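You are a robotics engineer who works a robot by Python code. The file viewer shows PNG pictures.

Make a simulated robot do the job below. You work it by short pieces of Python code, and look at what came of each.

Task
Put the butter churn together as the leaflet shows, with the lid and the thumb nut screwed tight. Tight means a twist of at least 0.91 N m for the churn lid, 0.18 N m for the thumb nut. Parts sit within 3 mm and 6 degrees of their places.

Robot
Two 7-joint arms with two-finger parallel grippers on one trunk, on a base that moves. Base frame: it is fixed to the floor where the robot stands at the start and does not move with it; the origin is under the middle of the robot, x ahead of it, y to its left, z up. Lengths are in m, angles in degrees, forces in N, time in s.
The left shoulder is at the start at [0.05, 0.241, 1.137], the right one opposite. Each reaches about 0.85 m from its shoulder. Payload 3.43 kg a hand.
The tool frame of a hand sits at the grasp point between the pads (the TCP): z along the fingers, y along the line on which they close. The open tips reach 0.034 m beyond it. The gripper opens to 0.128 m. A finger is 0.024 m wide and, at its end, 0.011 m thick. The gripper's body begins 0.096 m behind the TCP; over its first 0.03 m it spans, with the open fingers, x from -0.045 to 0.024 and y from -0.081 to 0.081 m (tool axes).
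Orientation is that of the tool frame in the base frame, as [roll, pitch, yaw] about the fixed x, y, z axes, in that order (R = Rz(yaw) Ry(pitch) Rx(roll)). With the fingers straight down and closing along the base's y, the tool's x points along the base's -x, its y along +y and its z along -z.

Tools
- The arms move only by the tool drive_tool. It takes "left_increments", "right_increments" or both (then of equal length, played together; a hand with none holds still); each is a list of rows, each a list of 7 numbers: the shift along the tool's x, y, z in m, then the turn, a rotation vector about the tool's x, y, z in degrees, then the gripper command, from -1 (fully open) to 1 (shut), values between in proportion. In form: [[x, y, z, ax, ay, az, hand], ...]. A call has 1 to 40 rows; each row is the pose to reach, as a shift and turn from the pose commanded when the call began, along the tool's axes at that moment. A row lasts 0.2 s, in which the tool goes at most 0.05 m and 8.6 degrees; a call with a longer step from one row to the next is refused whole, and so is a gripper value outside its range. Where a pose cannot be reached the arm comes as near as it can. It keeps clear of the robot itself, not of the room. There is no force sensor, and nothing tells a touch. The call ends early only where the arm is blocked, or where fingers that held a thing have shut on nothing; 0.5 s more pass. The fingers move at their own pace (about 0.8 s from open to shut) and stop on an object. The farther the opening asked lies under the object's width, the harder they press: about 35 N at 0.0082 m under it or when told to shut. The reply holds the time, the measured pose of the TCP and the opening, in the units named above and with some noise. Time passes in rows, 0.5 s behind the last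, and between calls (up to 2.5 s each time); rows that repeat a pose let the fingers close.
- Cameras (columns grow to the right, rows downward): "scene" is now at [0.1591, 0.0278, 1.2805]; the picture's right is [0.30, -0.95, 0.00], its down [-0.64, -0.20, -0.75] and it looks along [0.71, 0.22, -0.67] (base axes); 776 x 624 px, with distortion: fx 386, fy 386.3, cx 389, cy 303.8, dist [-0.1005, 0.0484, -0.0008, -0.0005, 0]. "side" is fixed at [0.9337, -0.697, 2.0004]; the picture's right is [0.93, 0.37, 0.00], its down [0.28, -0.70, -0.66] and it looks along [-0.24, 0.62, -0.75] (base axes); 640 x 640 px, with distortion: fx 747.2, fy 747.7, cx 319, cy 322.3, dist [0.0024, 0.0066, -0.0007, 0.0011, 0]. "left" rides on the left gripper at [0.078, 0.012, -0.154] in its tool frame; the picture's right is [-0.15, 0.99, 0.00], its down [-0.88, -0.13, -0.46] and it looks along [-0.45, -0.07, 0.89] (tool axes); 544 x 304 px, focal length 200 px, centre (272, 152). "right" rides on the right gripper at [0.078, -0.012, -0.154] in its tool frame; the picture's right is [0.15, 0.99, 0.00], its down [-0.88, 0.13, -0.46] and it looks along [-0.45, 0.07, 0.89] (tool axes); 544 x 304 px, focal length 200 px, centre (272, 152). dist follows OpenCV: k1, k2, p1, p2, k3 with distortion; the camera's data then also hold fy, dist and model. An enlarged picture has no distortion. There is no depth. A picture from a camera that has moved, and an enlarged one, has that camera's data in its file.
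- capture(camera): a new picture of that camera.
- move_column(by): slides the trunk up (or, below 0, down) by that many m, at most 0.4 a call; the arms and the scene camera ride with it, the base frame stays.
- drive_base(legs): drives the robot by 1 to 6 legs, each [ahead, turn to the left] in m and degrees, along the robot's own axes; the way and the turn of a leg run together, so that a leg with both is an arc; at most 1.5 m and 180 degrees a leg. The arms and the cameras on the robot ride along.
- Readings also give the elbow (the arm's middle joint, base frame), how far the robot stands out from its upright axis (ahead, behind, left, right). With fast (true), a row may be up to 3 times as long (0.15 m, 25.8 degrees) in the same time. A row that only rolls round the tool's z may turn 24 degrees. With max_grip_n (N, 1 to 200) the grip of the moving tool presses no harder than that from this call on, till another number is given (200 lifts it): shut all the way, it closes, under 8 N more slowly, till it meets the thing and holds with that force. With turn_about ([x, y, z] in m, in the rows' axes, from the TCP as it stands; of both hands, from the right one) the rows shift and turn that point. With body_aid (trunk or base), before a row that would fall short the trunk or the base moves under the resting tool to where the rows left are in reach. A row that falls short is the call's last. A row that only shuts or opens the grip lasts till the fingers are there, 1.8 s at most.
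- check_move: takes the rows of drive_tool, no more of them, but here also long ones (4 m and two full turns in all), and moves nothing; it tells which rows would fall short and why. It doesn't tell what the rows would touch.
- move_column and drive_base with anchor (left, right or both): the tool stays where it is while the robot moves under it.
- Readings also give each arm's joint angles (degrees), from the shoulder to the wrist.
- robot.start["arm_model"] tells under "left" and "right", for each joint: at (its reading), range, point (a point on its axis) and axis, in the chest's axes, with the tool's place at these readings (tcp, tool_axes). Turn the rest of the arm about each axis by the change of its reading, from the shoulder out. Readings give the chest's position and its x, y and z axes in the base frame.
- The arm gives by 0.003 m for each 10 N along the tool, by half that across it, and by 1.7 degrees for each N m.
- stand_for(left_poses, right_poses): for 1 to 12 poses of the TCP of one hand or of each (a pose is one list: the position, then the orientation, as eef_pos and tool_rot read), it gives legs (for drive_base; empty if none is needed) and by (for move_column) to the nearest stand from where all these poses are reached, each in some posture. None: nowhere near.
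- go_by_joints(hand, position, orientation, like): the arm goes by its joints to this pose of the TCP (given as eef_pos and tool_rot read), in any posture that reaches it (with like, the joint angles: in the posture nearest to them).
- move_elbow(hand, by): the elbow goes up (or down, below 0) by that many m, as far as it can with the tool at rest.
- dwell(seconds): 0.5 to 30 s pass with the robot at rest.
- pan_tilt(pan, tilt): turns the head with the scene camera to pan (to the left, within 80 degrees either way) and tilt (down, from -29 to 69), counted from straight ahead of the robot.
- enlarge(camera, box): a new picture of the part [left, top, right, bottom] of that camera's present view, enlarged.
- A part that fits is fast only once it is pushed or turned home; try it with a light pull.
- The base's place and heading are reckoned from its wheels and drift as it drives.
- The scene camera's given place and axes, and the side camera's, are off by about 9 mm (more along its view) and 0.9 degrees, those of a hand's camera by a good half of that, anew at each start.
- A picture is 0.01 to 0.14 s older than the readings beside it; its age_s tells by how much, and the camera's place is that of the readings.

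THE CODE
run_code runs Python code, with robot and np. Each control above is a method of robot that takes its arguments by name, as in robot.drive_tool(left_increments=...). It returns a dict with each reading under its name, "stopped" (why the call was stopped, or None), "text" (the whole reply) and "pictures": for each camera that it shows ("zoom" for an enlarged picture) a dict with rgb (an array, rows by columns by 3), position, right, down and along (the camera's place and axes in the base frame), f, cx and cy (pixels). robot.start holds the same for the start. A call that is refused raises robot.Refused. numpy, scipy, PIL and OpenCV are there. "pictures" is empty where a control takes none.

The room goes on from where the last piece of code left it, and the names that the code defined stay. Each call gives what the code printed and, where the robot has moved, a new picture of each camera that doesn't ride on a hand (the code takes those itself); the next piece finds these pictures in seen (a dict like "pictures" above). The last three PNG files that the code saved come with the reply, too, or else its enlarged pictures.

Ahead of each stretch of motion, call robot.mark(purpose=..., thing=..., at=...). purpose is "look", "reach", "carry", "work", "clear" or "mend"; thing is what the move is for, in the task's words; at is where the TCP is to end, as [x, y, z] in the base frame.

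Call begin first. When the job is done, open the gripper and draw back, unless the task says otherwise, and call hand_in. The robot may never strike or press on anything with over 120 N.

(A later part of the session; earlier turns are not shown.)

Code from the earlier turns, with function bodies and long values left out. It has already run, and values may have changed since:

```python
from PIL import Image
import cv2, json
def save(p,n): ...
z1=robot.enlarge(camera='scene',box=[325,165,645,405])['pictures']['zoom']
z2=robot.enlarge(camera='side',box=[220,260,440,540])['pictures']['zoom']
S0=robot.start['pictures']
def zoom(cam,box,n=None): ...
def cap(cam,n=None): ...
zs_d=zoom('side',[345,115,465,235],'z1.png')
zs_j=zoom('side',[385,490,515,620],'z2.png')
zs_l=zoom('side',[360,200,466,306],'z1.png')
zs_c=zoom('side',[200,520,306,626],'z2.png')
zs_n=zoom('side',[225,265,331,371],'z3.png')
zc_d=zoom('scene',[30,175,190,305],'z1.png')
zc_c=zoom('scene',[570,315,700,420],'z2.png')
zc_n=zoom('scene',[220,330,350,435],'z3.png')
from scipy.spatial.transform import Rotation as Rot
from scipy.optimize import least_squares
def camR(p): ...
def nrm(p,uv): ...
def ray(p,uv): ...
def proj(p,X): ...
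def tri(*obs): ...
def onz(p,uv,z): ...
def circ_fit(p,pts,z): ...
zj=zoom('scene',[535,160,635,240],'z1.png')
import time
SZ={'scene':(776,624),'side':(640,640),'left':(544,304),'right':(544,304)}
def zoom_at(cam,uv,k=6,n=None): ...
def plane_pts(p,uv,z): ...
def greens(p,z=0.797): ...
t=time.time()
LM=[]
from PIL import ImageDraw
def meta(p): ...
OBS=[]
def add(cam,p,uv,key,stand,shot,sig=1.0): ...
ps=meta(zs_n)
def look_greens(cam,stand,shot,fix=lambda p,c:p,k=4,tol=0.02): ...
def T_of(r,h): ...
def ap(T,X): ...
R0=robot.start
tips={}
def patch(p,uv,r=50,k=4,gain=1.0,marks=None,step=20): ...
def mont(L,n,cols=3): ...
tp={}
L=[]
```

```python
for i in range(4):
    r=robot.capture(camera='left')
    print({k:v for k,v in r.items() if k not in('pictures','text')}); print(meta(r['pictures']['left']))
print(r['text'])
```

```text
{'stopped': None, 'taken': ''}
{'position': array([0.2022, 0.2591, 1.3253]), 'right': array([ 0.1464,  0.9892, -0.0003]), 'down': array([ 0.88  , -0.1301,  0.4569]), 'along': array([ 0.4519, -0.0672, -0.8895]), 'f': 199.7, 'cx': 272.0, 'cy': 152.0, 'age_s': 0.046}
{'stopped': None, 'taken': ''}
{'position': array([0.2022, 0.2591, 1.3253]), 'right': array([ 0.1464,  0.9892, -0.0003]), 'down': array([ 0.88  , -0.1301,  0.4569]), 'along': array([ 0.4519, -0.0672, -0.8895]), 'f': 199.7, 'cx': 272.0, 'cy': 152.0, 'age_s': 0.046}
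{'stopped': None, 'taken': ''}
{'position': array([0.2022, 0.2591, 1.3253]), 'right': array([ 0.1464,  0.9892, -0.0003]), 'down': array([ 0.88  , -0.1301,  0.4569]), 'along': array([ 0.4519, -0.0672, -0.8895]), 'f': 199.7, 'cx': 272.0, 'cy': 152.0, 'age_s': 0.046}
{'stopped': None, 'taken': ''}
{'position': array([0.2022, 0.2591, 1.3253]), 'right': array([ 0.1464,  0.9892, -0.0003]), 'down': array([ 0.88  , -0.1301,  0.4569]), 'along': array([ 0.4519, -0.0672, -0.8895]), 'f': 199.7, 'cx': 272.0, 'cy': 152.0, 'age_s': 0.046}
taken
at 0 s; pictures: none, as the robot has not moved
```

```python
SHOT={0:{h:(T_of(R0,h),0.128) for h in('left','right')}}
SHOT[0]['left'][0][:3,3]=[0.2793,0.2467,1.1712];SHOT[0]['right'][0][:3,3]=[0.3031,-0.0334,1.1625]
def addtip(cam,p,uv,h,sx,sy,stand,shot,sig=2): add(cam,p,uv,('tip',h,sx,sy),stand,shot,sig)
for (h,s),(a,b) in {('left',-1):((259,52),(297,178)),('left',1):((285,50),(284,186)),('right',-1):((261,92),(263,229)),('right',1):((298,94),(261,221))}.items():
    addtip(h,tips[h,s],a,h,1,s,0,0);addtip(h,tips[h,s],b,h,-1,s,0,0)
for k,v in {('side','left',1):((294,313),(357,329)),('side','right',1):((282,315),(354,336)),('scene','left',1):((104,314),(197,261)),('scene','left',-1):((392,313),),('scene','right',1):((341,313),),('scene','right',-1):((587,317),(546,215))}.items():
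    for uv,sx in zip(v,(1,-1)): addtip(k[0],tp[k],uv,k[1],sx,k[2],0,0,1.5 if k[0]=='side' else 3)
for key,o in {'nut':((zs_n,(264,253.5)),(zc_n,(296,384))),'crank':((zs_c,(453,382)),(zc_c,(380,226))),'knob':((zs_c,(200,200)),(zc_c,(487,309))),'dtip':((zs_d,(347,64)),(zc_d,(167,73))),'b1':((zs_d,(387,502)),(zc_d,(570,441))),'b2':((zs_d,(196,469)),(zc_d,(437,559))),'b2b':((zs_d,(194,507)),(zc_d,(457,598))),'ltl':((z2,(432,19)),(z1,(48,55))),'ltr':((z2,(289,463)),(z1,(744,109))),'lbr':((z2,(102,592)),(z1,(639,584))),'lbl':((z2,(256,189)),(z1,(19,490)))}.items():
    add('side',*o[0],key,0,0,1.5);add('scene',*o[1],key,0,0,1.5)
def X6(v):
    T=np.eye(4);T[:3,:3]=Rot.from_rotvec(v[3:]).as_matrix();T[:3,3]=v[:3];return T
def camT(p):
    T=np.eye(4);U,_,V=np.linalg.svd(camR(p));T[:3,:3]=U@V;T[:3,3]=p['position'];return T
def standT(v): return X6(np.array([v[0],v[1],0,0,0,v[2]]))
PAR={}
d2r=np.pi/180
def BA(verbose=True):
    blocks={}
    def B(k,x0,sig):
        if k not in blocks: blocks[k]=(np.array(x0,float),np.array(sig,float))
    for c in('scene','side'): B(('m',c),np.zeros(6),[.005,.005,.008]+[.55*d2r]*3)
    for c in('left','right'): B(('m',c),np.zeros(6),[.003,.003,.004]+[.33*d2r]*3)
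    B('tipg',[0.012,0,0.034],[.0004,.0007,.0005]);B('gz',[0.797],[0.05])
    for o in OBS:
        if o['cam']!='side':
            B(('n',o['cam'],o['shot']),np.zeros(6),[.0006]*3+[.06*d2r]*3)
        if o['stand']: B(('s',o['stand']),np.zeros(3),[.03,.03,3*d2r])
        if isinstance(o['key'],tuple): B(('t',o['key'][1],o['shot']),np.zeros(3),[.0005]*3)
        else:
            k=('p',o['key'])
            if k not in blocks:
                oo=[(q['p'],q['uv']) for q in OBS if q['key']==o['key']]
                B(k,LM[int(o['key'][1:])][0] if o['key'][0]=='g' else tri(*oo)[0],[1,1,1])
    idx={};n=0
    for k,(x0,s) in blocks.items(): idx[k]=slice(n,n+len(x0));n+=len(x0)
    X0=np.concatenate([b[0] for b in blocks.values()]);SG=np.concatenate([b[1] for b in blocks.values()])
    xi=X0.copy()
    for k in idx:
        if k in PAR: xi[idx[k]]=PAR[k]
    for o in OBS:
        if 'T' not in o: o['T']=camT(o['p'])
    def res(x):
        r=[];cache={}
        for o in OBS:
            ck=(o['cam'],o['shot'],o['stand'])
            if ck not in cache:
                S=standT(x[idx['s',o['stand']]]) if o['stand'] else np.eye(4)
                M=X6(x[idx['m',o['cam']]])
                cache[ck]=(S,(np.eye(4),M) if o['cam']=='side' else (S,X6(x[idx['n',o['cam'],o['shot']]])@M))
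            S,(A,M)=cache[ck];T=A@o['T']@M
            if isinstance(o['key'],tuple):
                _,h,sx,sy=o['key'];Th,op=SHOT[o['shot']][h];g=x[idx['tipg']]
                X=ap(S@Th,[sx*g[0],sy*(op/2+g[1]),g[2]])+x[idx['t',h,o['shot']]]
            else: X=x[idx['p',o['key']]]
            c=(X-T[:3,3])@T[:3,:3];p=o['p']
            r+=[(p['f']*c[0]/c[2]+p['cx']-o['uv'][0])/o['sig'],(p['f']*c[1]/c[2]+p['cy']-o['uv'][1])/o['sig']]
        r+=[(x[s][2]-x[idx['gz']][0])/0.0002 for k,s in idx.items() if k[0]=='p' and k[1][0]=='g']
        return np.r_[r,(x-X0)/SG]
    sol=least_squares(res,xi,x_scale=np.minimum(SG,0.005),loss='soft_l1',f_scale=2,max_nfev=25)
    C=np.linalg.inv(sol.jac.T@sol.jac);sd=np.sqrt(np.diag(C))
    for k,s in idx.items(): PAR[k]=sol.x[s].copy()
    rr=sol.fun[:2*len(OBS)].reshape(-1,2);print('rms',np.sqrt((rr**2).mean()))
    for o,e in zip(OBS,rr):
        if np.abs(e).max()>2.5: print(' out',o['cam'],o['shot'],o['key'],e.round(1))
    if verbose:
        for k,s in idx.items():
            if k[0] in('m','s') or k in('gz','tipg') or (k[0]=='p' and k[1][0]!='g'): print(k,sol.x[s],sd[s])
t=time.time();BA();print(time.time()-t)
```

```text
rms 0.30473737415032653
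('m', 'scene') [ 0.0023  0.0074 -0.0121  0.0049 -0.0037  0.0008] [0.0008 0.0008 0.001  0.0013 0.0018 0.0015]
('m', 'side') [ 0.0045 -0.0024  0.0078  0.001  -0.0037 -0.0037] [0.0022 0.0017 0.0037 0.0011 0.0014 0.0012]
('m', 'left') [-0.002   0.0045  0.0023 -0.0035  0.0052 -0.0047] [0.0009 0.0009 0.0011 0.0017 0.0019 0.0017]
('m', 'right') [ 0.0015 -0.0044  0.0055 -0.0042 -0.0049  0.0057] [0.0008 0.0008 0.0011 0.0016 0.0016 0.0017]
tipg [0.0118 0.0007 0.0339] [0.0001 0.0002 0.0005]
gz [0.7984] [0.0013]
('p', 'nut') [0.4179 0.3013 0.7945] [0.0008 0.0011 0.0015]
('p', 'crank') [ 0.6825 -0.256   0.79  ] [0.0014 0.0012 0.0015]
('p', 'knob') [ 0.6083 -0.2523  0.8364] [0.0012 0.0011 0.0013]
('p', 'dtip') [0.5754 0.7696 1.0018] [0.0013 0.0024 0.0011]
('p', 'b1') [0.6255 0.7318 0.8016] [0.0015 0.0025 0.0016]
('p', 'b2') [0.5362 0.7198 0.8023] [0.0013 0.0024 0.0016]
('p', 'b2b') [0.5361 0.7222 0.7785] [0.0013 0.0025 0.0017]
('p', 'ltl') [0.6717 0.2581 1.0434] [0.0016 0.0013 0.0013]
('p', 'ltr') [ 0.7182 -0.1606  1.0439] [0.0016 0.0012 0.0012]
('p', 'lbr') [ 0.568  -0.1766  0.7854] [0.0015 0.0012 0.0019]
('p', 'lbl') [0.5216 0.241  0.7844] [0.0014 0.0015 0.0022]
1.45367431640625
at 0 s; pictures: none, as the robot has not moved
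```

```python
STAND=0
def fix(p,cam=None,stand=None,shot=None):
    cam=cam or p['cam'];stand=STAND if stand is None else stand
    T=camT(p)
    if ('n',cam,shot) in PAR: T=T@X6(PAR['n',cam,shot])
    T=T@X6(PAR['m',cam])
    if cam!='side' and ('s',stand) in PAR: T=standT(PAR['s',stand])@T
    q=dict(p);q['position']=T[:3,3];q['right'],q['down'],q['along']=T[:3,:3].T;return q
def circle(c,r,n=72,R=np.eye(3)):
    a=np.linspace(0,2*np.pi,n,endpoint=False);return np.array(c)+np.c_[r*np.cos(a),r*np.sin(a),0*a]@R.T
def overlay(p,curves,n=None,k=2,gain=1.0):
    im=Image.fromarray(np.clip(p['rgb']*float(gain),0,255).astype(np.uint8));im=im.resize((im.width*k,im.height*k),Image.BICUBIC);d=ImageDraw.Draw(im)
    cols=[(0,255,0),(0,255,255),(255,255,0),(255,0,255),(80,80,255)]
    for i,C in enumerate(curves):
        for u in np.atleast_2d(proj(p,C)):
            x,y=(u+0.5)*k;d.rectangle([x-1,y-1,x,y],fill=cols[i%5])
    if n: im.save(n)
    return np.array(im)
ZT=0.7785
fj=fix(zs_j,'side');fjc=fix(zj,'scene')
# rim: top of the glass wall
side_in=[(191,175),(345,55),(504,210),(360,340)]
for z in(0.945,0.95,0.955,0.96):
    print(z,circ_fit(fj,[(178,195),(340,43),(517,205),(240,77),(460,88)],z),circ_fit(fjc,[(172,255),(230,207),(310,199),(420,213),(520,253),(572,296)],z))
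print('jar bottom',circ_fit(fj,[(92,440),(130,525),(200,587),(290,611),(380,594),(440,552)],ZT+0.004))
for z in(0.80,0.805): print('socket',z,circ_fit(fj,[(246,390),(337,394),(292,349),(291,435)],z),circ_fit(fj,[(264,394),(315,397),(290,371),(289,419)],z-0.004))
fl=fix(zs_l,'side')
print('lid bottom',circ_fit(fl,[(152,345),(200,405),(290,429),(380,408),(425,360)],ZT))
for z in(0.795,0.80): print('lid',z,circ_fit(fl,[(151,295),(435,300),(293,202),(293,394)],z))
for z in(0.815,0.82): print('lid hub',z,circ_fit(fl,[(255,254),(339,256),(297,227),(297,284)],z))
fd=fix(zs_d,'side');fdc=fix(zc_d,'scene')
def on_axis(p,uv,xy):
    o,d=ray(p,uv);t=np.dot(np.array(xy)-o[:2],d[:2])/np.dot(d[:2],d[:2]);X=o+t*d;return X[2],np.linalg.norm(X[:2]-xy)
print('collar',tri((fd,(328,253)),(fdc,(305,299))),'sq base',tri((fd,(342,107)),(fdc,(201,129))))
print('paddle top corners',tri((fd,(410,270)),(fdc,(423,313))),tri((fd,(337,322)),(fdc,(423,313))),tri((fd,(238,284)),(fdc,(275,367))))
print('hole',onz(fd,(289,433),0.802),onz(fdc,(423,499),0.802),onz(fdc,(449,474),0.802))
zt1=zoom_at('side',proj(S0['side'],[0.5754,0.7696,0.985]),16);zt2=zoom_at('scene',proj(fix(S0['scene'],'scene'),[0.5754,0.7696,0.985]),16)
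save(np.hstack([zt1['rgb'][:624],zt2['rgb']]).astype(float).clip(0,127)*2,'z1.png')
overlay(fj,[circle([0.935,-0.143,z],r) for z,r in[(0.783,0.0655),(0.90,0.0655),(0.952,0.05)]],'z2.png',gain=1.8)
```

```text
0.945 (array([ 0.9348, -0.1344,  0.0518]), np.float64(0.0017317643911002253)) (array([ 0.9464, -0.1385,  0.0515]), np.float64(0.0009342002876352659))
0.95 (array([ 0.9348, -0.1371,  0.0515]), np.float64(0.0017235265432201247)) (array([ 0.9346, -0.1361,  0.0507]), np.float64(0.0009203809178562686))
0.955 (array([ 0.9348, -0.1397,  0.0513]), np.float64(0.0017152886939985762)) (array([ 0.9227, -0.1337,  0.0499]), np.float64(0.0009065615482529085))
0.96 (array([ 0.9348, -0.1423,  0.051 ]), np.float64(0.001707050845225641)) (array([ 0.9109, -0.1314,  0.0492]), np.float64(0.0008927421783806386))
jar bottom (array([ 0.934 , -0.1359,  0.0655]), np.float64(0.0005663180338932455))
socket 0.8 (array([ 0.9347, -0.1338,  0.0151]), np.float64(9.033516651431837e-05)) (array([ 0.9344, -0.1333,  0.0085]), np.float64(6.441913908667406e-05))
socket 0.805 (array([ 0.9347, -0.1361,  0.0151]), np.float64(8.995754334055299e-05)) (array([ 0.9344, -0.1356,  0.0085]), np.float64(6.415074877655358e-05))
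lid bottom (array([0.6465, 0.5896, 0.0544]), np.float64(0.0007532064678014427))
lid 0.795 (array([0.6464, 0.5926, 0.0551]), np.float64(0.00014671244297753683))
lid 0.8 (array([0.6476, 0.5872, 0.0549]), np.float64(0.00014610170224865077))
lid hub 0.815 (array([0.6458, 0.5939, 0.0163]), np.float64(6.454891767877086e-05))
lid hub 0.82 (array([0.647 , 0.5885, 0.0162]), np.float64(6.427566046781491e-05))
collar (array([0.5757, 0.7704, 0.9015]), array([0.0001, 0.0001])) sq base (array([0.5752, 0.7697, 0.9791]), array([0.0002, 0.0002]))
paddle top corners (array([0.6138, 0.7759, 0.882 ]), array([0.0135, 0.0135])) (array([0.5927, 0.732 , 0.8929]), array([0.0015, 0.0015])) (array([0.5403, 0.7499, 0.8917]), array([0.0025, 0.0025]))
hole [0.5681 0.7622 0.802 ] [0.5685 0.7611 0.802 ] [0.5871 0.7653 0.802 ]
Traceback (most recent call last):
  File "code14", line 39, in <module>
    save(np.hstack([zt1['rgb'][:624],zt2['rgb']]).astype(float).clip(0,127)*2,'z1.png')
         ~~~~~~~~~^^^^^^^^^^^^^^^^^^^^^^^^^^^^^^^
ValueError: all the input array dimensions except for the concatenation axis must match exactly, but along dimension 0, the array at index 0 has size 624 and the array at index 1 has size 628
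at 0 s; pictures: 070_zoom.png, 071_zoom.png
```

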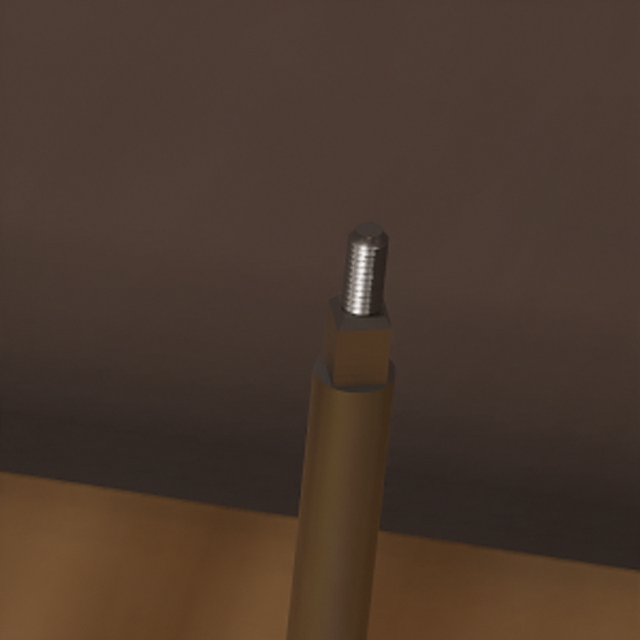

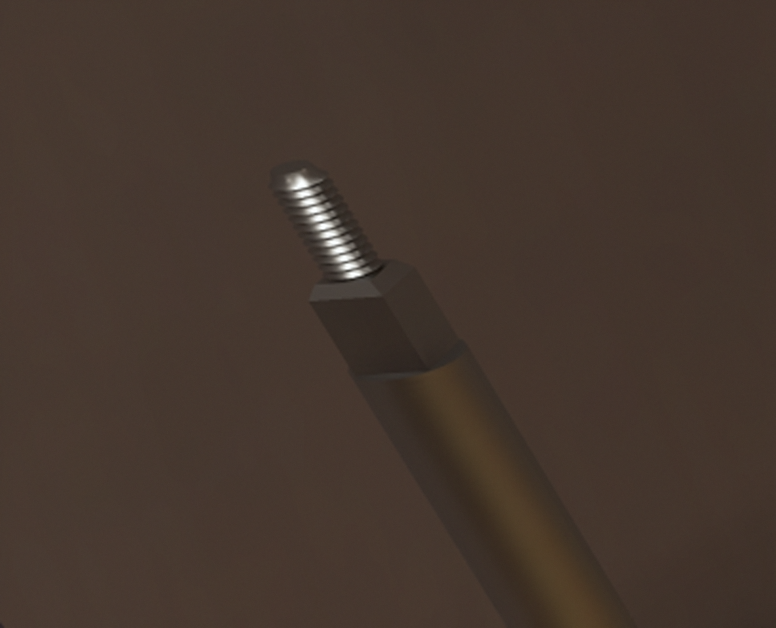

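```python
JAR0=np.array([0.9345,-0.136])
overlay(fj,[circle([*JAR0,z],r) for z,r in[(0.783,0.0655),(0.895,0.0655),(0.915,0.06),(0.928,0.05),(0.949,0.05)]],'z2.png',gain=1.9)
f1,f2=fix(zt1),fix(zt2)
print('tip',tri((f1,(369,230)),(f2,(293,168))))
print('sq corner top',tri((f1,(336,331)),(f2,(382,296))),'bottom',tri((f1,(333,389)),(f2,(428,371))))
print('sq corner2 top',tri((f1,(391,329)),(f2,(415,268))))
print('sq corner3', onz(f2,(309,300),0.9885))
a=zoom('scene',[330,190,450,287],'z1.png')
AM=R0['arm_model']
def FK(h,q,allp=False):
    m=AM[h];T=np.eye(4);P=[];A=[]
    for i in range(7):
        a=np.array(m['axis'][i]);a/=np.linalg.norm(a);p=np.array(m['point'][i])
        P.append(ap(T,p));A.append(T[:3,:3]@a)
        M=np.eye(4);M[:3,:3]=cv2.Rodrigues(a*(q[i]-m['at'][i])*d2r)[0];M[:3,3]=p-M[:3,:3]@p;T=T@M
    E=np.eye(4);E[:3,:3]=np.array(m['tool_axes']).T;E[:3,3]=m['tcp'];T=T@E
    return (T,np.array(P),np.array(A)) if allp else T
def IK(h,Tc,q0,it=60,w0=0.0):
    q=np.array(q0,float);lim=np.array(AM[h]['range'])
    for _ in range(it):
        T,P,A=FK(h,q,True)
        e=np.r_[Tc[:3,3]-T[:3,3],0.3*cv2.Rodrigues(Tc[:3,:3]@T[:3,:3].T)[0][:,0]]
        if np.linalg.norm(e)<2e-4: break
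        J=np.vstack([np.cross(A,T[:3,3]-P).T,0.3*A.T])
        for _ in range(2):
            dq=J.T@np.linalg.solve(J@J.T+1e-4*np.eye(6),e)/d2r
            bad=((q<=lim[:,0]+1)&(dq<0))|((q>=lim[:,1]-1)&(dq>0))
            if not bad.any(): break
            J[:,bad]=0
        dq*=min(1,12/np.abs(dq).max());q=np.clip(q+dq,lim[:,0]+1,lim[:,1]-1)
    return q,np.linalg.norm(e)
for h in('left','right'):
    T,P,A=FK(h,[0,0,0,2,0,0,0],True);print(h,P,T)
```

```text
tip (array([0.5753, 0.77  , 1.0027]), array([0.0001, 0.0001]))
sq corner top (array([0.5733, 0.7645, 0.9884]), array([0.0001, 0.0001])) bottom (array([0.5736, 0.7649, 0.9785]), array([0.0001, 0.0001]))
sq corner2 top (array([0.5806, 0.7684, 0.9882]), array([0.0001, 0.0001]))
sq corner3 [0.5697 0.7714 0.9885]
left [[ 0.05    0.1768  0.    ]
 [ 0.05    0.2412  0.    ]
 [ 0.05    0.2412 -0.093 ]
 [ 0.0701  0.2412 -0.31  ]
 [ 0.0535  0.2412 -0.4065]
 [ 0.0606  0.2412 -0.6104]
 [ 0.0625  0.2412 -0.6654]] [[-0.9994 -0.      0.0351  0.0689]
 [-0.      1.     -0.      0.2413]
 [-0.0351 -0.     -0.9994 -0.8463]
 [ 0.      0.      0.      1.    ]]
right [[ 0.05   -0.1767  0.    ]
 [ 0.05   -0.2411  0.    ]
 [ 0.05   -0.2411 -0.093 ]
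 [ 0.07   -0.2411 -0.31  ]
 [ 0.0533 -0.2411 -0.4066]
 [ 0.0604 -0.2412 -0.6104]
 [ 0.0622 -0.2411 -0.6654]] [[-0.9994  0.      0.035   0.0685]
 [ 0.      1.      0.     -0.2411]
 [-0.035   0.     -0.9994 -0.8463]
 [ 0.      0.      0.      1.    ]]
at 0 s; pictures: z2.png, z1.png
```

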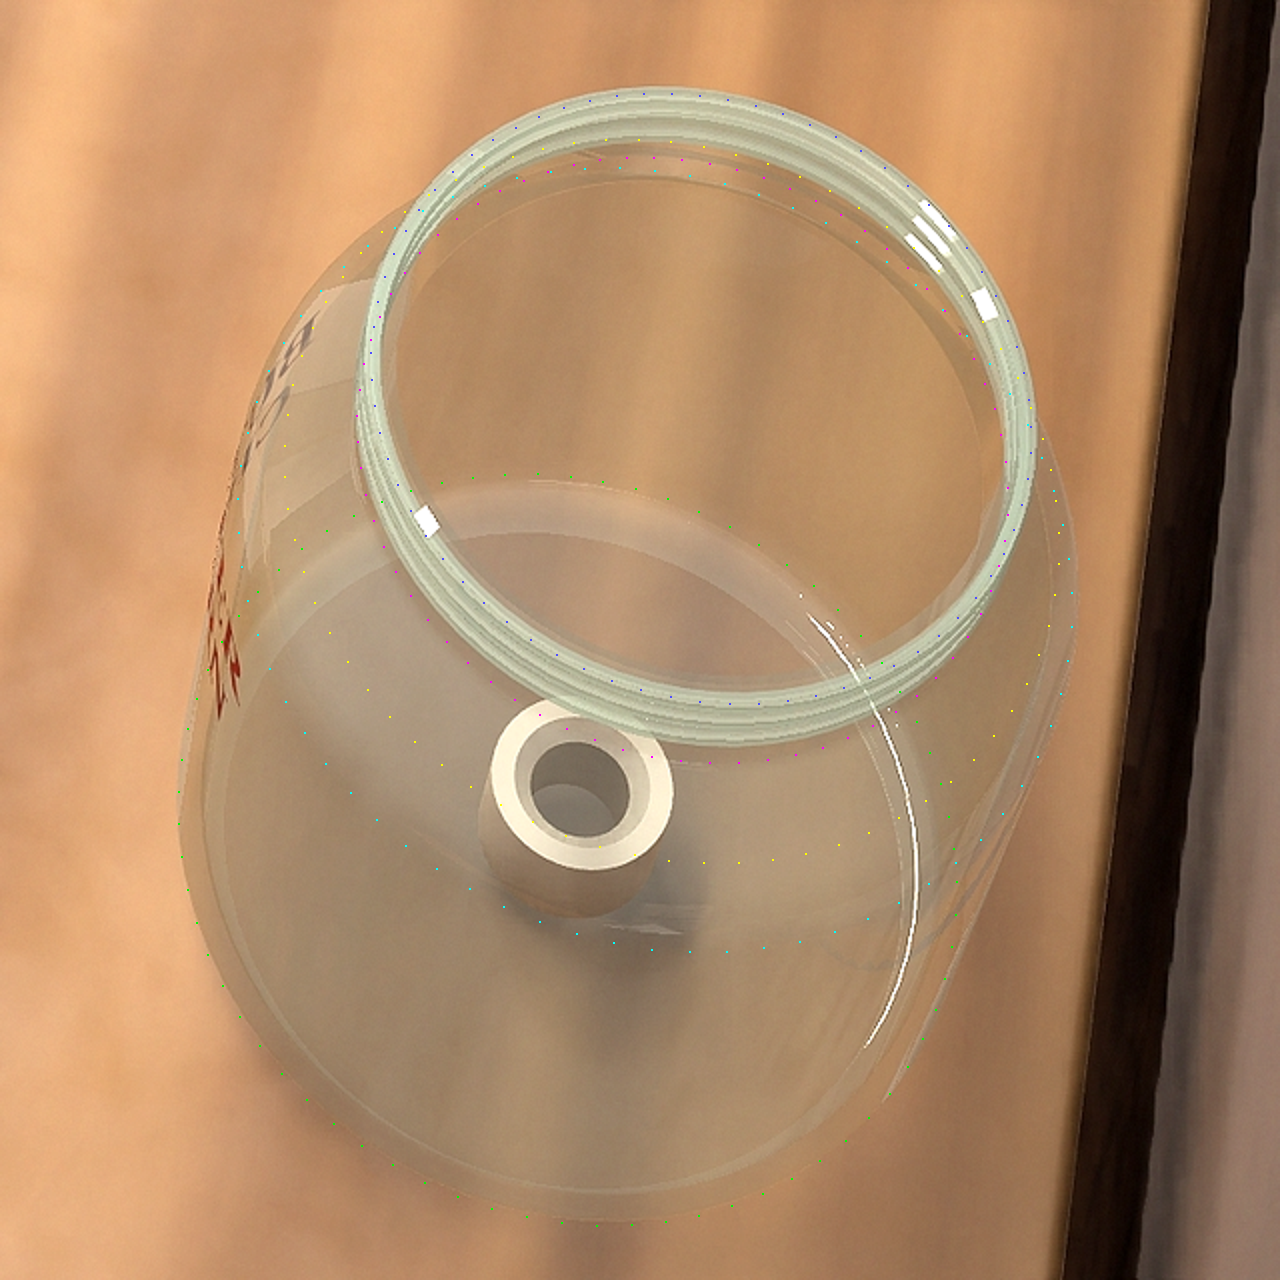

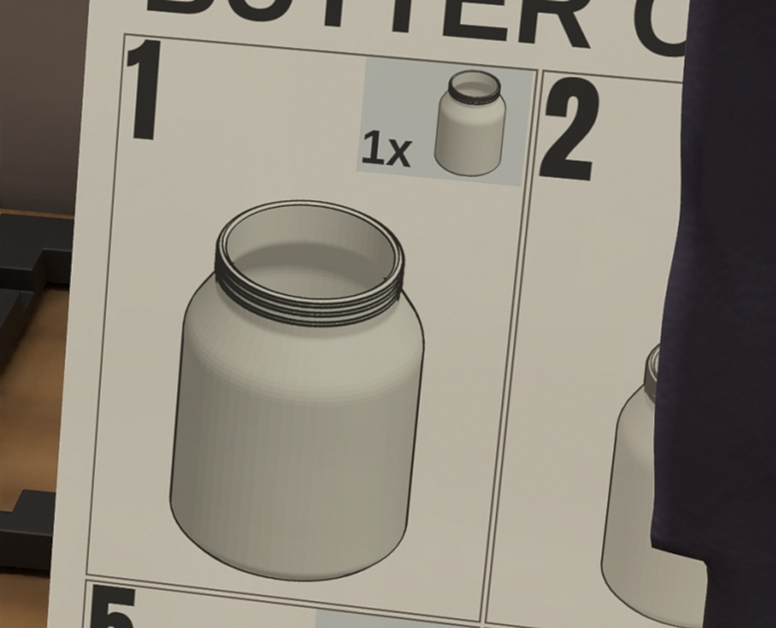

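```python
a=zoom('left',[40,0,280,134]);b=zoom('side',[0,230,130,360],'z2.png');save(cv2.resize(a['rgb'],None,fx=2,fy=2,interpolation=cv2.INTER_CUBIC),'z1.png')
pa,pb=fix(a,'left'),fix(b,'side')
fs=fix(S0['side'],'side')
for uv in[(325,132),(250,295),(93,638)]: print(onz(fs,uv,ZT))
def toolR(az,tilt,camtop=True):
    # fingers point toward azimuth az, tilt below horizontal; camtop: tool x on the upper/far side
    a,t=az*d2r,tilt*d2r
    z=np.array([np.cos(a)*np.cos(t),np.sin(a)*np.cos(t),-np.sin(t)]);x=np.array([np.cos(a)*np.sin(t),np.sin(a)*np.sin(t),np.cos(t)])*(1 if camtop else -1)
    return np.c_[x,np.cross(z,x),z]
def P(pos,R):
    T=np.eye(4);T[:3,:3]=R;T[:3,3]=pos;return T
def pose6(T): return [*map(float,T[:3,3]),*map(float,Rot.from_matrix(T[:3,:3]).as_euler('xyz',degrees=True))]
Rj=toolR(-10,50);Tj=P(np.r_[JAR0,0.942]-0.026*Rj[:,2],Rj)
print(robot.stand_for(left_poses=[pose6(P([0.575,0.77,0.97],toolR(0,90,False))),pose6(P([0.647,0.59,0.815],toolR(0,90,False))),pose6(P([0.59,0.40,1.17],toolR(0,90,False)))],right_poses=[pose6(Tj)])['text'])
print(robot.stand_for(right_poses=[pose6(P([*JAR0,1.0],toolR(0,90,False)))])['text'])
```

```text
[0.2801 0.9839 0.7785]
[0.3566 0.3322 0.7785]
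[ 0.4485 -0.4404  0.7785]
legs: [[0.0, 33.7], [0.2704, 0.0], [0.0, -33.7]]
by: 0.0
legs: [[0.0, -26.6], [0.1677, 0.0], [0.0, 86.6]]
by: 0.0
at 0 s; pictures: scene, side, z2.png, z1.png
```

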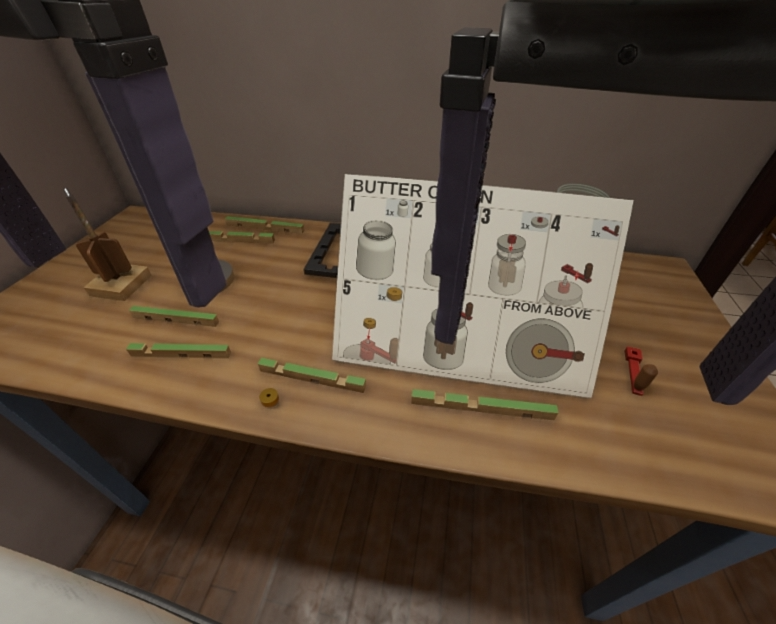

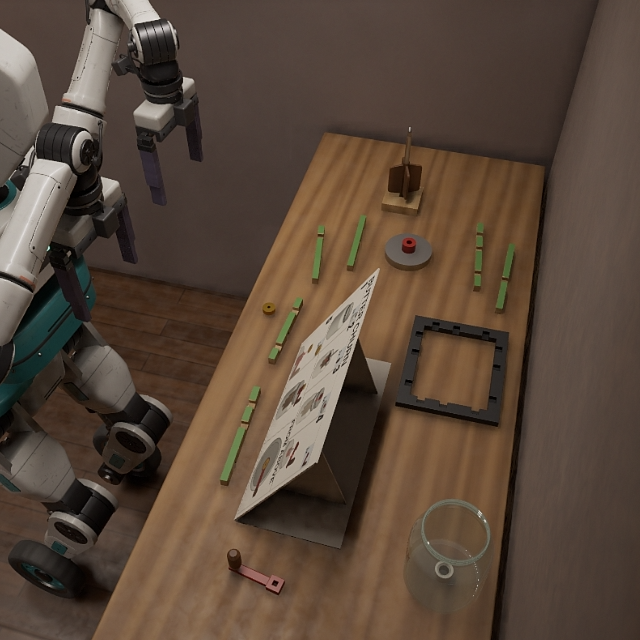

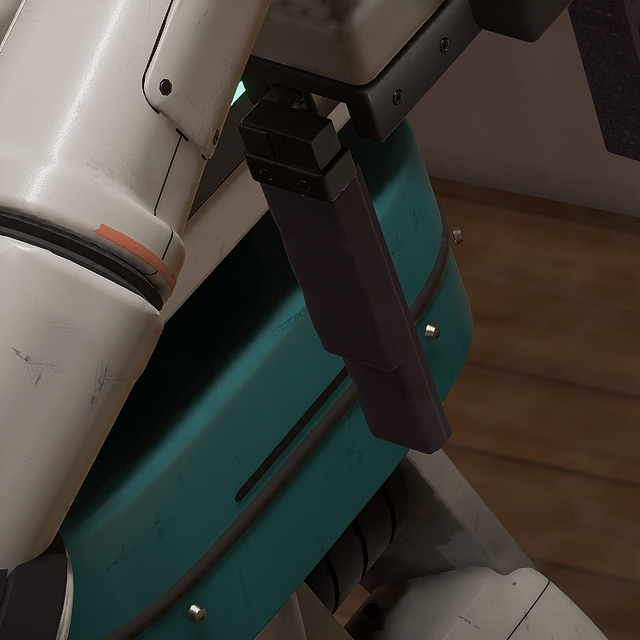

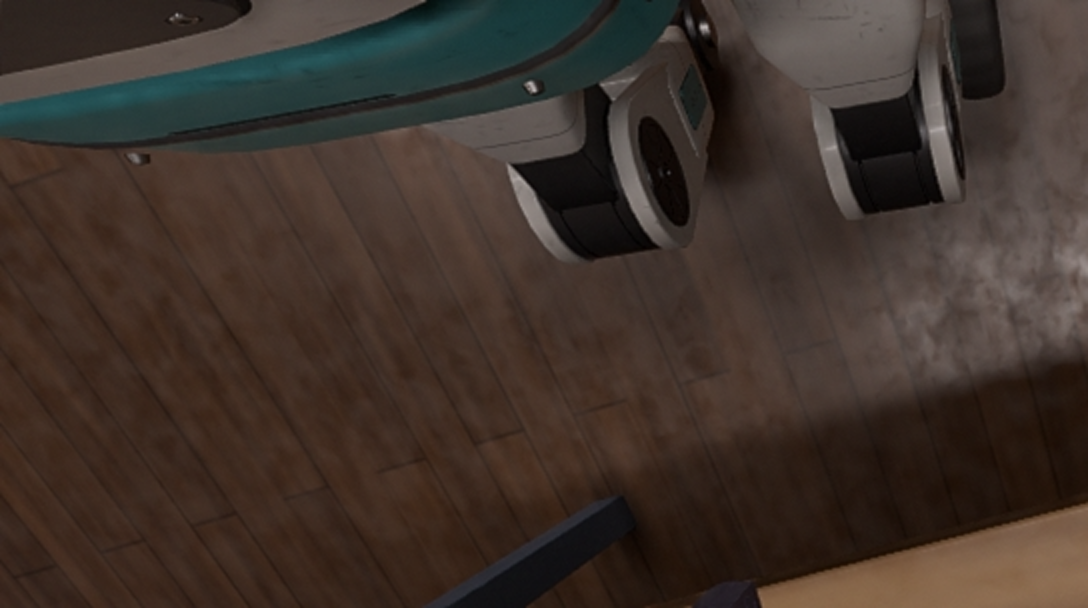

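```python
print('stud R',tri((pa,(138/2,157/2)),(pb,(197,613))),'stud L',tri((pa,(533/2,87/2)),(pb,(432,331))))
print('knee R',tri((pa,(560/2,258/2)),(fs,(113,505))),'knee L',tri((pa,(850/2,217/2)),(fs,(158,432))))
def chestT(x,y,hd,z): return P([x,y,z],Rot.from_euler('z',hd,degrees=True).as_matrix())
def swivels(h,T,C,n=40,seed=0):
    rs=np.random.RandomState(seed);lim=np.array(AM[h]['range']);out=[]
    for i in range(n):
        q,e=IK(h,np.linalg.inv(C)@T,lim[:,0]+rs.rand(7)*(lim[:,1]-lim[:,0]))
        if e<5e-4: out.append((q,ap(C,FK(h,q,True)[1][3])))
    return out
JX=np.array([0.59,0.40])
def wd(h,T,C): return np.linalg.norm(ap(T,[0,0,-0.236])-ap(C,[0.05,0.241*(1 if h=='left' else -1),0]))
for st in[(0.15,0.25,6.6,1.2),(0.16,0.2,6.6,1.2),(0.16,0.2,15,1.2),(0.15,0.17,20,1.2),(0.13,0.15,25,1.2),(0.13,0.15,30,1.2),(0.13,0.2,20,1.2)]:
    C=chestT(*st)
    print(st,'jar %.3f dasher %.3f lid %.3f Lhigh %.3f Rdown %.3f crankdown %.3f'%(wd('right',Tj,C),wd('left',P([0.575,0.77,1.05],toolR(0,90)),C),wd('left',P([0.647,0.59,0.815],toolR(0,90)),C),wd('left',P([*JX,1.18],toolR(0,90)),C),wd('right',P([*JX,1.04],toolR(0,90)),C),wd('right',P([0.6825,-0.256,0.815],toolR(0,90)),C)),
      'u of pelvis corner',(ap(C,[0.13,-0.17,0])[:2]@[0.9934,0.115]).round(3))
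```

```text
stud R (array([ 0.1383, -0.0778,  0.9333]), array([0.0004, 0.0004])) stud L (array([0.1384, 0.0773, 0.9342]), array([0.0002, 0.0002]))
knee R (array([ 0.1976, -0.1331,  0.5015]), array([0.0224, 0.0224])) knee L (array([0.1883, 0.0943, 0.4614]), array([0.0086, 0.0086]))
(0.15, 0.25, 6.6, 1.2) jar 0.558 dasher 0.495 lid 0.507 Lhigh 0.480 Rdown 0.533 crankdown 0.551 u of pelvis corner 0.308
(0.16, 0.2, 6.6, 1.2) jar 0.539 dasher 0.517 lid 0.509 Lhigh 0.464 Rdown 0.564 crankdown 0.519 u of pelvis corner 0.312
(0.16, 0.2, 15, 1.2) jar 0.509 dasher 0.545 lid 0.542 Lhigh 0.496 Rdown 0.533 crankdown 0.498 u of pelvis corner 0.335
(0.15, 0.17, 20, 1.2) jar 0.497 dasher 0.589 lid 0.580 Lhigh 0.522 Rdown 0.543 crankdown 0.481 u of pelvis corner 0.334
(0.13, 0.15, 25, 1.2) jar 0.498 dasher 0.635 lid 0.626 Lhigh 0.560 Rdown 0.551 crankdown 0.480 u of pelvis corner 0.323
(0.13, 0.15, 30, 1.2) jar 0.484 dasher 0.655 lid 0.646 Lhigh 0.579 Rdown 0.531 crankdown 0.472 u of pelvis corner 0.333
(0.13, 0.2, 20, 1.2) jar 0.522 dasher 0.587 lid 0.591 Lhigh 0.542 Rdown 0.532 crankdown 0.512 u of pelvis corner 0.318
at 0 s; pictures: none, as the robot has not moved
```

```python
from scipy.spatial.transform import Slerp
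from scipy.spatial import cKDTree
inv=np.linalg.inv
def Rz(a): return Rot.from_euler('z',a,degrees=True).as_matrix()
def gcmd(op): return float(np.clip(1-2*op/0.128,-1,1))
def plan(T0,g0,wps,sm=2.0):
    # wps: list of (T, grip, m per row, deg per row); returns list of (T,grip), corners rounded
    K=10;pos=[T0[:3,3]];qs=[Rot.from_matrix(T0[:3,:3]).as_quat()];gs=[g0];Tp,gp=T0,g0
    for w in wps:
        T,g=w[0],(gp if len(w)<2 or w[1] is None else w[1]);v=w[2] if len(w)>2 else 0.04;om=w[3] if len(w)>3 else 8.0
        rr=Rot.from_matrix([Tp[:3,:3],T[:3,:3]]);ang=(rr[0].inv()*rr[1]).magnitude()/d2r
        n=max(2,int(np.ceil(K*max(np.linalg.norm(T[:3,3]-Tp[:3,3])/v,ang/om))));s=np.arange(1,n+1)/n
        for si,q in zip(s,Slerp([0,1],rr)(s).as_quat()):
            pos.append(Tp[:3,3]*(1-si)+T[:3,3]*si);qs.append(q if q@qs[-1]>0 else -q);gs.append(gp*(1-si)+g*si)
        Tp,gp=T,g
    A=np.c_[pos,qs,gs];m=max(1,int(sm*K));A=np.vstack([np.repeat(A[:1],m-1,0),A,np.repeat(A[-1:],m-1,0)])
    A=np.array([np.convolve(A[:,i],np.ones(m)/m,'valid') for i in range(8)]).T
    N=int(np.ceil((len(A)-1)/K));t=np.arange(1,N+1)/N*(len(A)-1)
    A=np.array([np.interp(t,np.arange(len(A)),A[:,i]) for i in range(8)]).T
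    return [(P(a[:3],Rot.from_quat(a[3:7]).as_matrix()),float(np.clip(a[7],-1,1))) for a in A]
def rows_of(T0,path):
    out=[]
    for T,g in path:
        D=inv(T0)@T;out.append([*map(float,D[:3,3]),*map(float,Rot.from_matrix(D[:3,:3]).as_rotvec(degrees=True)),float(g)])
    return out
def boxpts(lo,hi,s=0.012):
    g=np.array(np.meshgrid(*[np.linspace(a,b,max(2,int((b-a)/s)+2)) for a,b in zip(lo,hi)])).reshape(3,-1).T
    return g[(np.isclose(g,lo)|np.isclose(g,hi)).any(1)]
def handpts(h,op):
    cy=0.012 if h=='left' else -0.012
    L=[boxpts([-0.045,-0.081,-0.15],[0.03,0.081,-0.096]),boxpts([0.03,cy-0.022,-0.185],[0.105,cy+0.022,-0.145]),boxpts([-0.04,-0.04,-0.28],[0.04,0.04,-0.15])]
    for s in(-1,1):
        L+=[boxpts([-0.012,op/2,0],[0.012,op/2+0.011,0.034])*[1,s,1],boxpts([-0.012,op/2,-0.096],[0.012,op/2+0.017,0])*[1,s,1]]
    return np.vstack(L)
def quad(a,b,c,d,n=40):
    s=np.linspace(0,1,n)[:,None,None];t=np.linspace(0,1,n)[None,:,None]
    return ((np.array(a)*(1-s)+np.array(b)*s)*(1-t)+(np.array(d)*(1-s)+np.array(c)*s)*t).reshape(-1,3)
pp=lambda k:PAR['p',k]
LEAF=np.vstack([quad(pp('ltl'),pp('ltr'),pp('lbr'),pp('lbl')),quad(pp('ltl'),pp('ltr'),[0.76,-0.155,ZT],[0.713,0.263,ZT])]);LT=cKDTree(LEAF)
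JARP=np.vstack([circle([0,0,z],r,24) for z,r in[(0,.066),(.03,.066),(.06,.066),(.09,.066),(.12,.066),(.137,.06),(.15,.051),(.171,.051)]])
def rehearse(h,path,q,C,held=None,every=4,tree=None):
    tree=tree or LT
    for i,(T,g) in enumerate(path):
        q,e=IK(h,inv(C)@T,q);Pj=ap(C,FK(h,q,True)[1])
        arm=np.vstack([np.linspace(Pj[1],Pj[3],12),np.linspace(Pj[3],Pj[5],12)]);H=ap(T,handpts(h,0.064*(1-g)))
        if i%every==0 or i==len(path)-1 or e>1e-3:
            print(i,T[:3,3].round(3),q.round(0),'err %.4f arm %.3f hand %.3f zmin %.3f'%(e,tree.query(arm)[0].min()-0.05,tree.query(H)[0].min(),H[:,2].min()),'elbow',Pj[3].round(2),'' if held is None else 'held %.3f'%tree.query(ap(T,held))[0].min())
    return q
C0=chestT(0,0,0,1.1363);C1=chestT(0.16,0.22,10,1.206)
Tr=C1@inv(C0)@T_of(R0,'right');q=R0['right_joint angles']
TILT=52
def neckT(xy,az,dz=0,back=0,tilt=TILT):
    R=toolR(az,tilt);return P(np.r_[xy,0.931+dz]+Rz(az)@[0.002,0,0]-R@[-0.012,0,0.034+back],R)
Tpre=neckT(JAR0,-8,dz=0.04,back=0.03)
mid=P([0.66,0.03,1.2],Rz(-95)@toolR(10,90,False))
mid[:3,:3]=Rot.from_euler('y',-19,degrees=True).as_matrix()@mid[:3,:3]
T2=neckT(JAR0,-8,dz=0.11,back=0.07)
p1=plan(Tr,-1,[(mid,),(T2,),(Tpre,)]);q=rehearse('right',p1,q,C1)
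Tg=neckT(JAR0,-8);q=rehearse('right',plan(Tpre,-1,[(Tg,)]),q,C1)
held=ap(inv(Tg),JARP+np.r_[JAR0,ZT])
p2=plan(Tg,-0.56,[(neckT(JAR0,-8,0.05),None,0.025),(neckT([0.89,0.1],8,0.12),),(neckT([0.82,0.31],24,0.13),),(neckT([0.71,0.405],34,0.12),),(neckT(JX,40,0.05),),(neckT(JX,40,0.0),None,0.015)],3)
q=rehearse('right',p2,q,C1,held,3)
def holdT(xy,az,tilt,z,back=0):
    R=toolR(az,tilt);return P(np.r_[xy,z]+Rz(az)@[-0.017-back,0,0]-R@[0.012,0,0.034],R)
p3=plan(p2[-1][0],-1,[(holdT(JX,40,42,0.94,0.04),),(holdT(JX,40,22,0.875,0.03),),(holdT(JX,40,22,0.87),)]);q=rehearse('right',p3,q,C1)
```

```text
0 [0.469 0.235 1.232] [117.  17. -68. 101. -57. 111. -82.] err 0.0001 arm 0.302 hand 0.245 zmin 1.197 elbow [ 0.53 -0.04  1.35] 
4 [0.529 0.17  1.222] [117.  33. -72. 108. -63. 109. -66.] err 0.0000 arm 0.302 hand 0.184 zmin 1.180 elbow [ 0.51 -0.12  1.33] 
8 [0.593 0.102 1.211] [117.  46. -76. 110. -72. 107. -50.] err 0.0000 arm 0.306 hand 0.152 zmin 1.161 elbow [ 0.49 -0.18  1.31] 
12 [0.657 0.034 1.2  ] [116.  54. -81. 106. -83. 105. -34.] err 0.0000 arm 0.309 hand 0.136 zmin 1.143 elbow [ 0.47 -0.21  1.3 ] 
16 [ 0.725 -0.016  1.18 ] [112.  61. -83. 101. -92.  96. -16.] err 0.0000 arm 0.288 hand 0.080 zmin 1.119 elbow [ 0.45 -0.24  1.27] 
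20 [ 0.792 -0.064  1.159] [ 107.   63.  -85.   93. -100.   85.    5.] err 0.0000 arm 0.255 hand 0.087 zmin 1.103 elbow [ 0.45 -0.24  1.25] 
24 [ 0.86  -0.113  1.137] [ 102.   60.  -86.   80. -108.   76.   28.] err 0.0000 arm 0.218 hand 0.150 zmin 1.097 elbow [ 0.46 -0.23  1.24] 
28 [ 0.904 -0.132  1.039] [  91.   56.  -88.   71. -112.   61.   38.] err 0.0000 arm 0.129 hand 0.094 zmin 1.005 elbow [ 0.48 -0.22  1.21] 
29 [ 0.907 -0.132  1.029] [  90.   56.  -89.   70. -113.   60.   38.] err 0.0001 arm 0.120 hand 0.090 zmin 0.995 elbow [ 0.48 -0.22  1.21] 
0 [ 0.909 -0.132  1.02 ] [  89.   55.  -89.   69. -113.   59.   38.] err 0.0001 arm 0.112 hand 0.087 zmin 0.986 elbow [ 0.48 -0.22  1.2 ] 
3 [ 0.925 -0.135  0.965] [  84.   52.  -90.   62. -113.   51.   37.] err 0.0001 arm 0.064 hand 0.072 zmin 0.931 elbow [ 0.49 -0.2   1.18] 
0 [ 0.925 -0.135  0.969] [  84.   52.  -90.   62. -113.   52.   37.] err 0.0000 arm 0.068 hand 0.074 zmin 0.935 elbow [ 0.49 -0.2   1.19] held 0.110
3 [ 0.921 -0.113  1.016] [  89.   52.  -89.   66. -112.   58.   37.] err 0.0000 arm 0.109 hand 0.093 zmin 0.982 elbow [ 0.49 -0.2   1.2 ] held 0.115
6 [ 0.902 -0.011  1.052] [  93.   48.  -89.   76. -114.   64.   43.] err 0.0000 arm 0.140 hand 0.111 zmin 1.018 elbow [ 0.51 -0.18  1.22] held 0.113
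9 [0.879 0.099 1.082] [  96.   39.  -88.   79. -113.   69.   46.] err 0.0000 arm 0.165 hand 0.125 zmin 1.047 elbow [ 0.53 -0.14  1.23] held 0.107
12 [0.844 0.209 1.09 ] [  97.   28.  -88.   80. -113.   70.   49.] err 0.0000 arm 0.174 hand 0.112 zmin 1.056 elbow [ 0.55 -0.09  1.24] held 0.086
15 [0.797 0.312 1.093] [  97.   17.  -87.   80. -113.   71.   51.] err 0.0000 arm 0.180 hand 0.107 zmin 1.059 elbow [ 0.56 -0.03  1.25] held 0.060
18 [0.714 0.384 1.083] [  97.   11.  -88.   88. -115.   73.   59.] err 0.0000 arm 0.188 hand 0.088 zmin 1.049 elbow [0.56 0.01 1.25] held 0.066
21 [0.618 0.396 1.035] [  94.   10.  -91.  105. -122.   74.   72.] err 0.0000 arm 0.180 hand 0.076 zmin 1.001 elbow [0.56 0.01 1.23] held 0.082
24 [0.583 0.394 0.987] [  90.    9.  -96.  110. -130.   74.   78.] err 0.0000 arm 0.160 hand 0.080 zmin 0.953 elbow [0.56 0.01 1.2 ] held 0.084
27 [0.583 0.394 0.965] [  88.    9.  -98.  110. -133.   73.   79.] err 0.0000 arm 0.151 hand 0.076 zmin 0.931 elbow [0.56 0.02 1.19] held 0.085
0 [0.576 0.388 0.964] [  87.   10.  -99.  113. -135.   74.   82.] err 0.0000 arm 0.150 hand 0.060 zmin 0.930 elbow [0.56 0.01 1.19] 
4 [0.524 0.345 0.907] [ 111.  -22. -144.  127. -163.   79.  155.] err 0.0199 arm 0.210 hand 0.033 zmin 0.880 elbow [0.49 0.16 1.29] 
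5 [0.532 0.351 0.884] [ 105.  -22. -146.  121. -163.   83.  153.] err 0.0338 arm 0.192 hand 0.028 zmin 0.859 elbow [0.5  0.16 1.26] 
6 [0.543 0.36  0.873] [ 102.  -22. -146.  117. -163.   82.  151.] err 0.0421 arm 0.181 hand 0.027 zmin 0.849 elbow [0.51 0.16 1.25] 
7 [0.549 0.366 0.872] [ 102.  -22. -146.  115. -163.   81.  150.] err 0.0420 arm 0.175 hand 0.027 zmin 0.848 elbow [0.51 0.16 1.25]
at 0 s; pictures: none, as the robot has not moved
```

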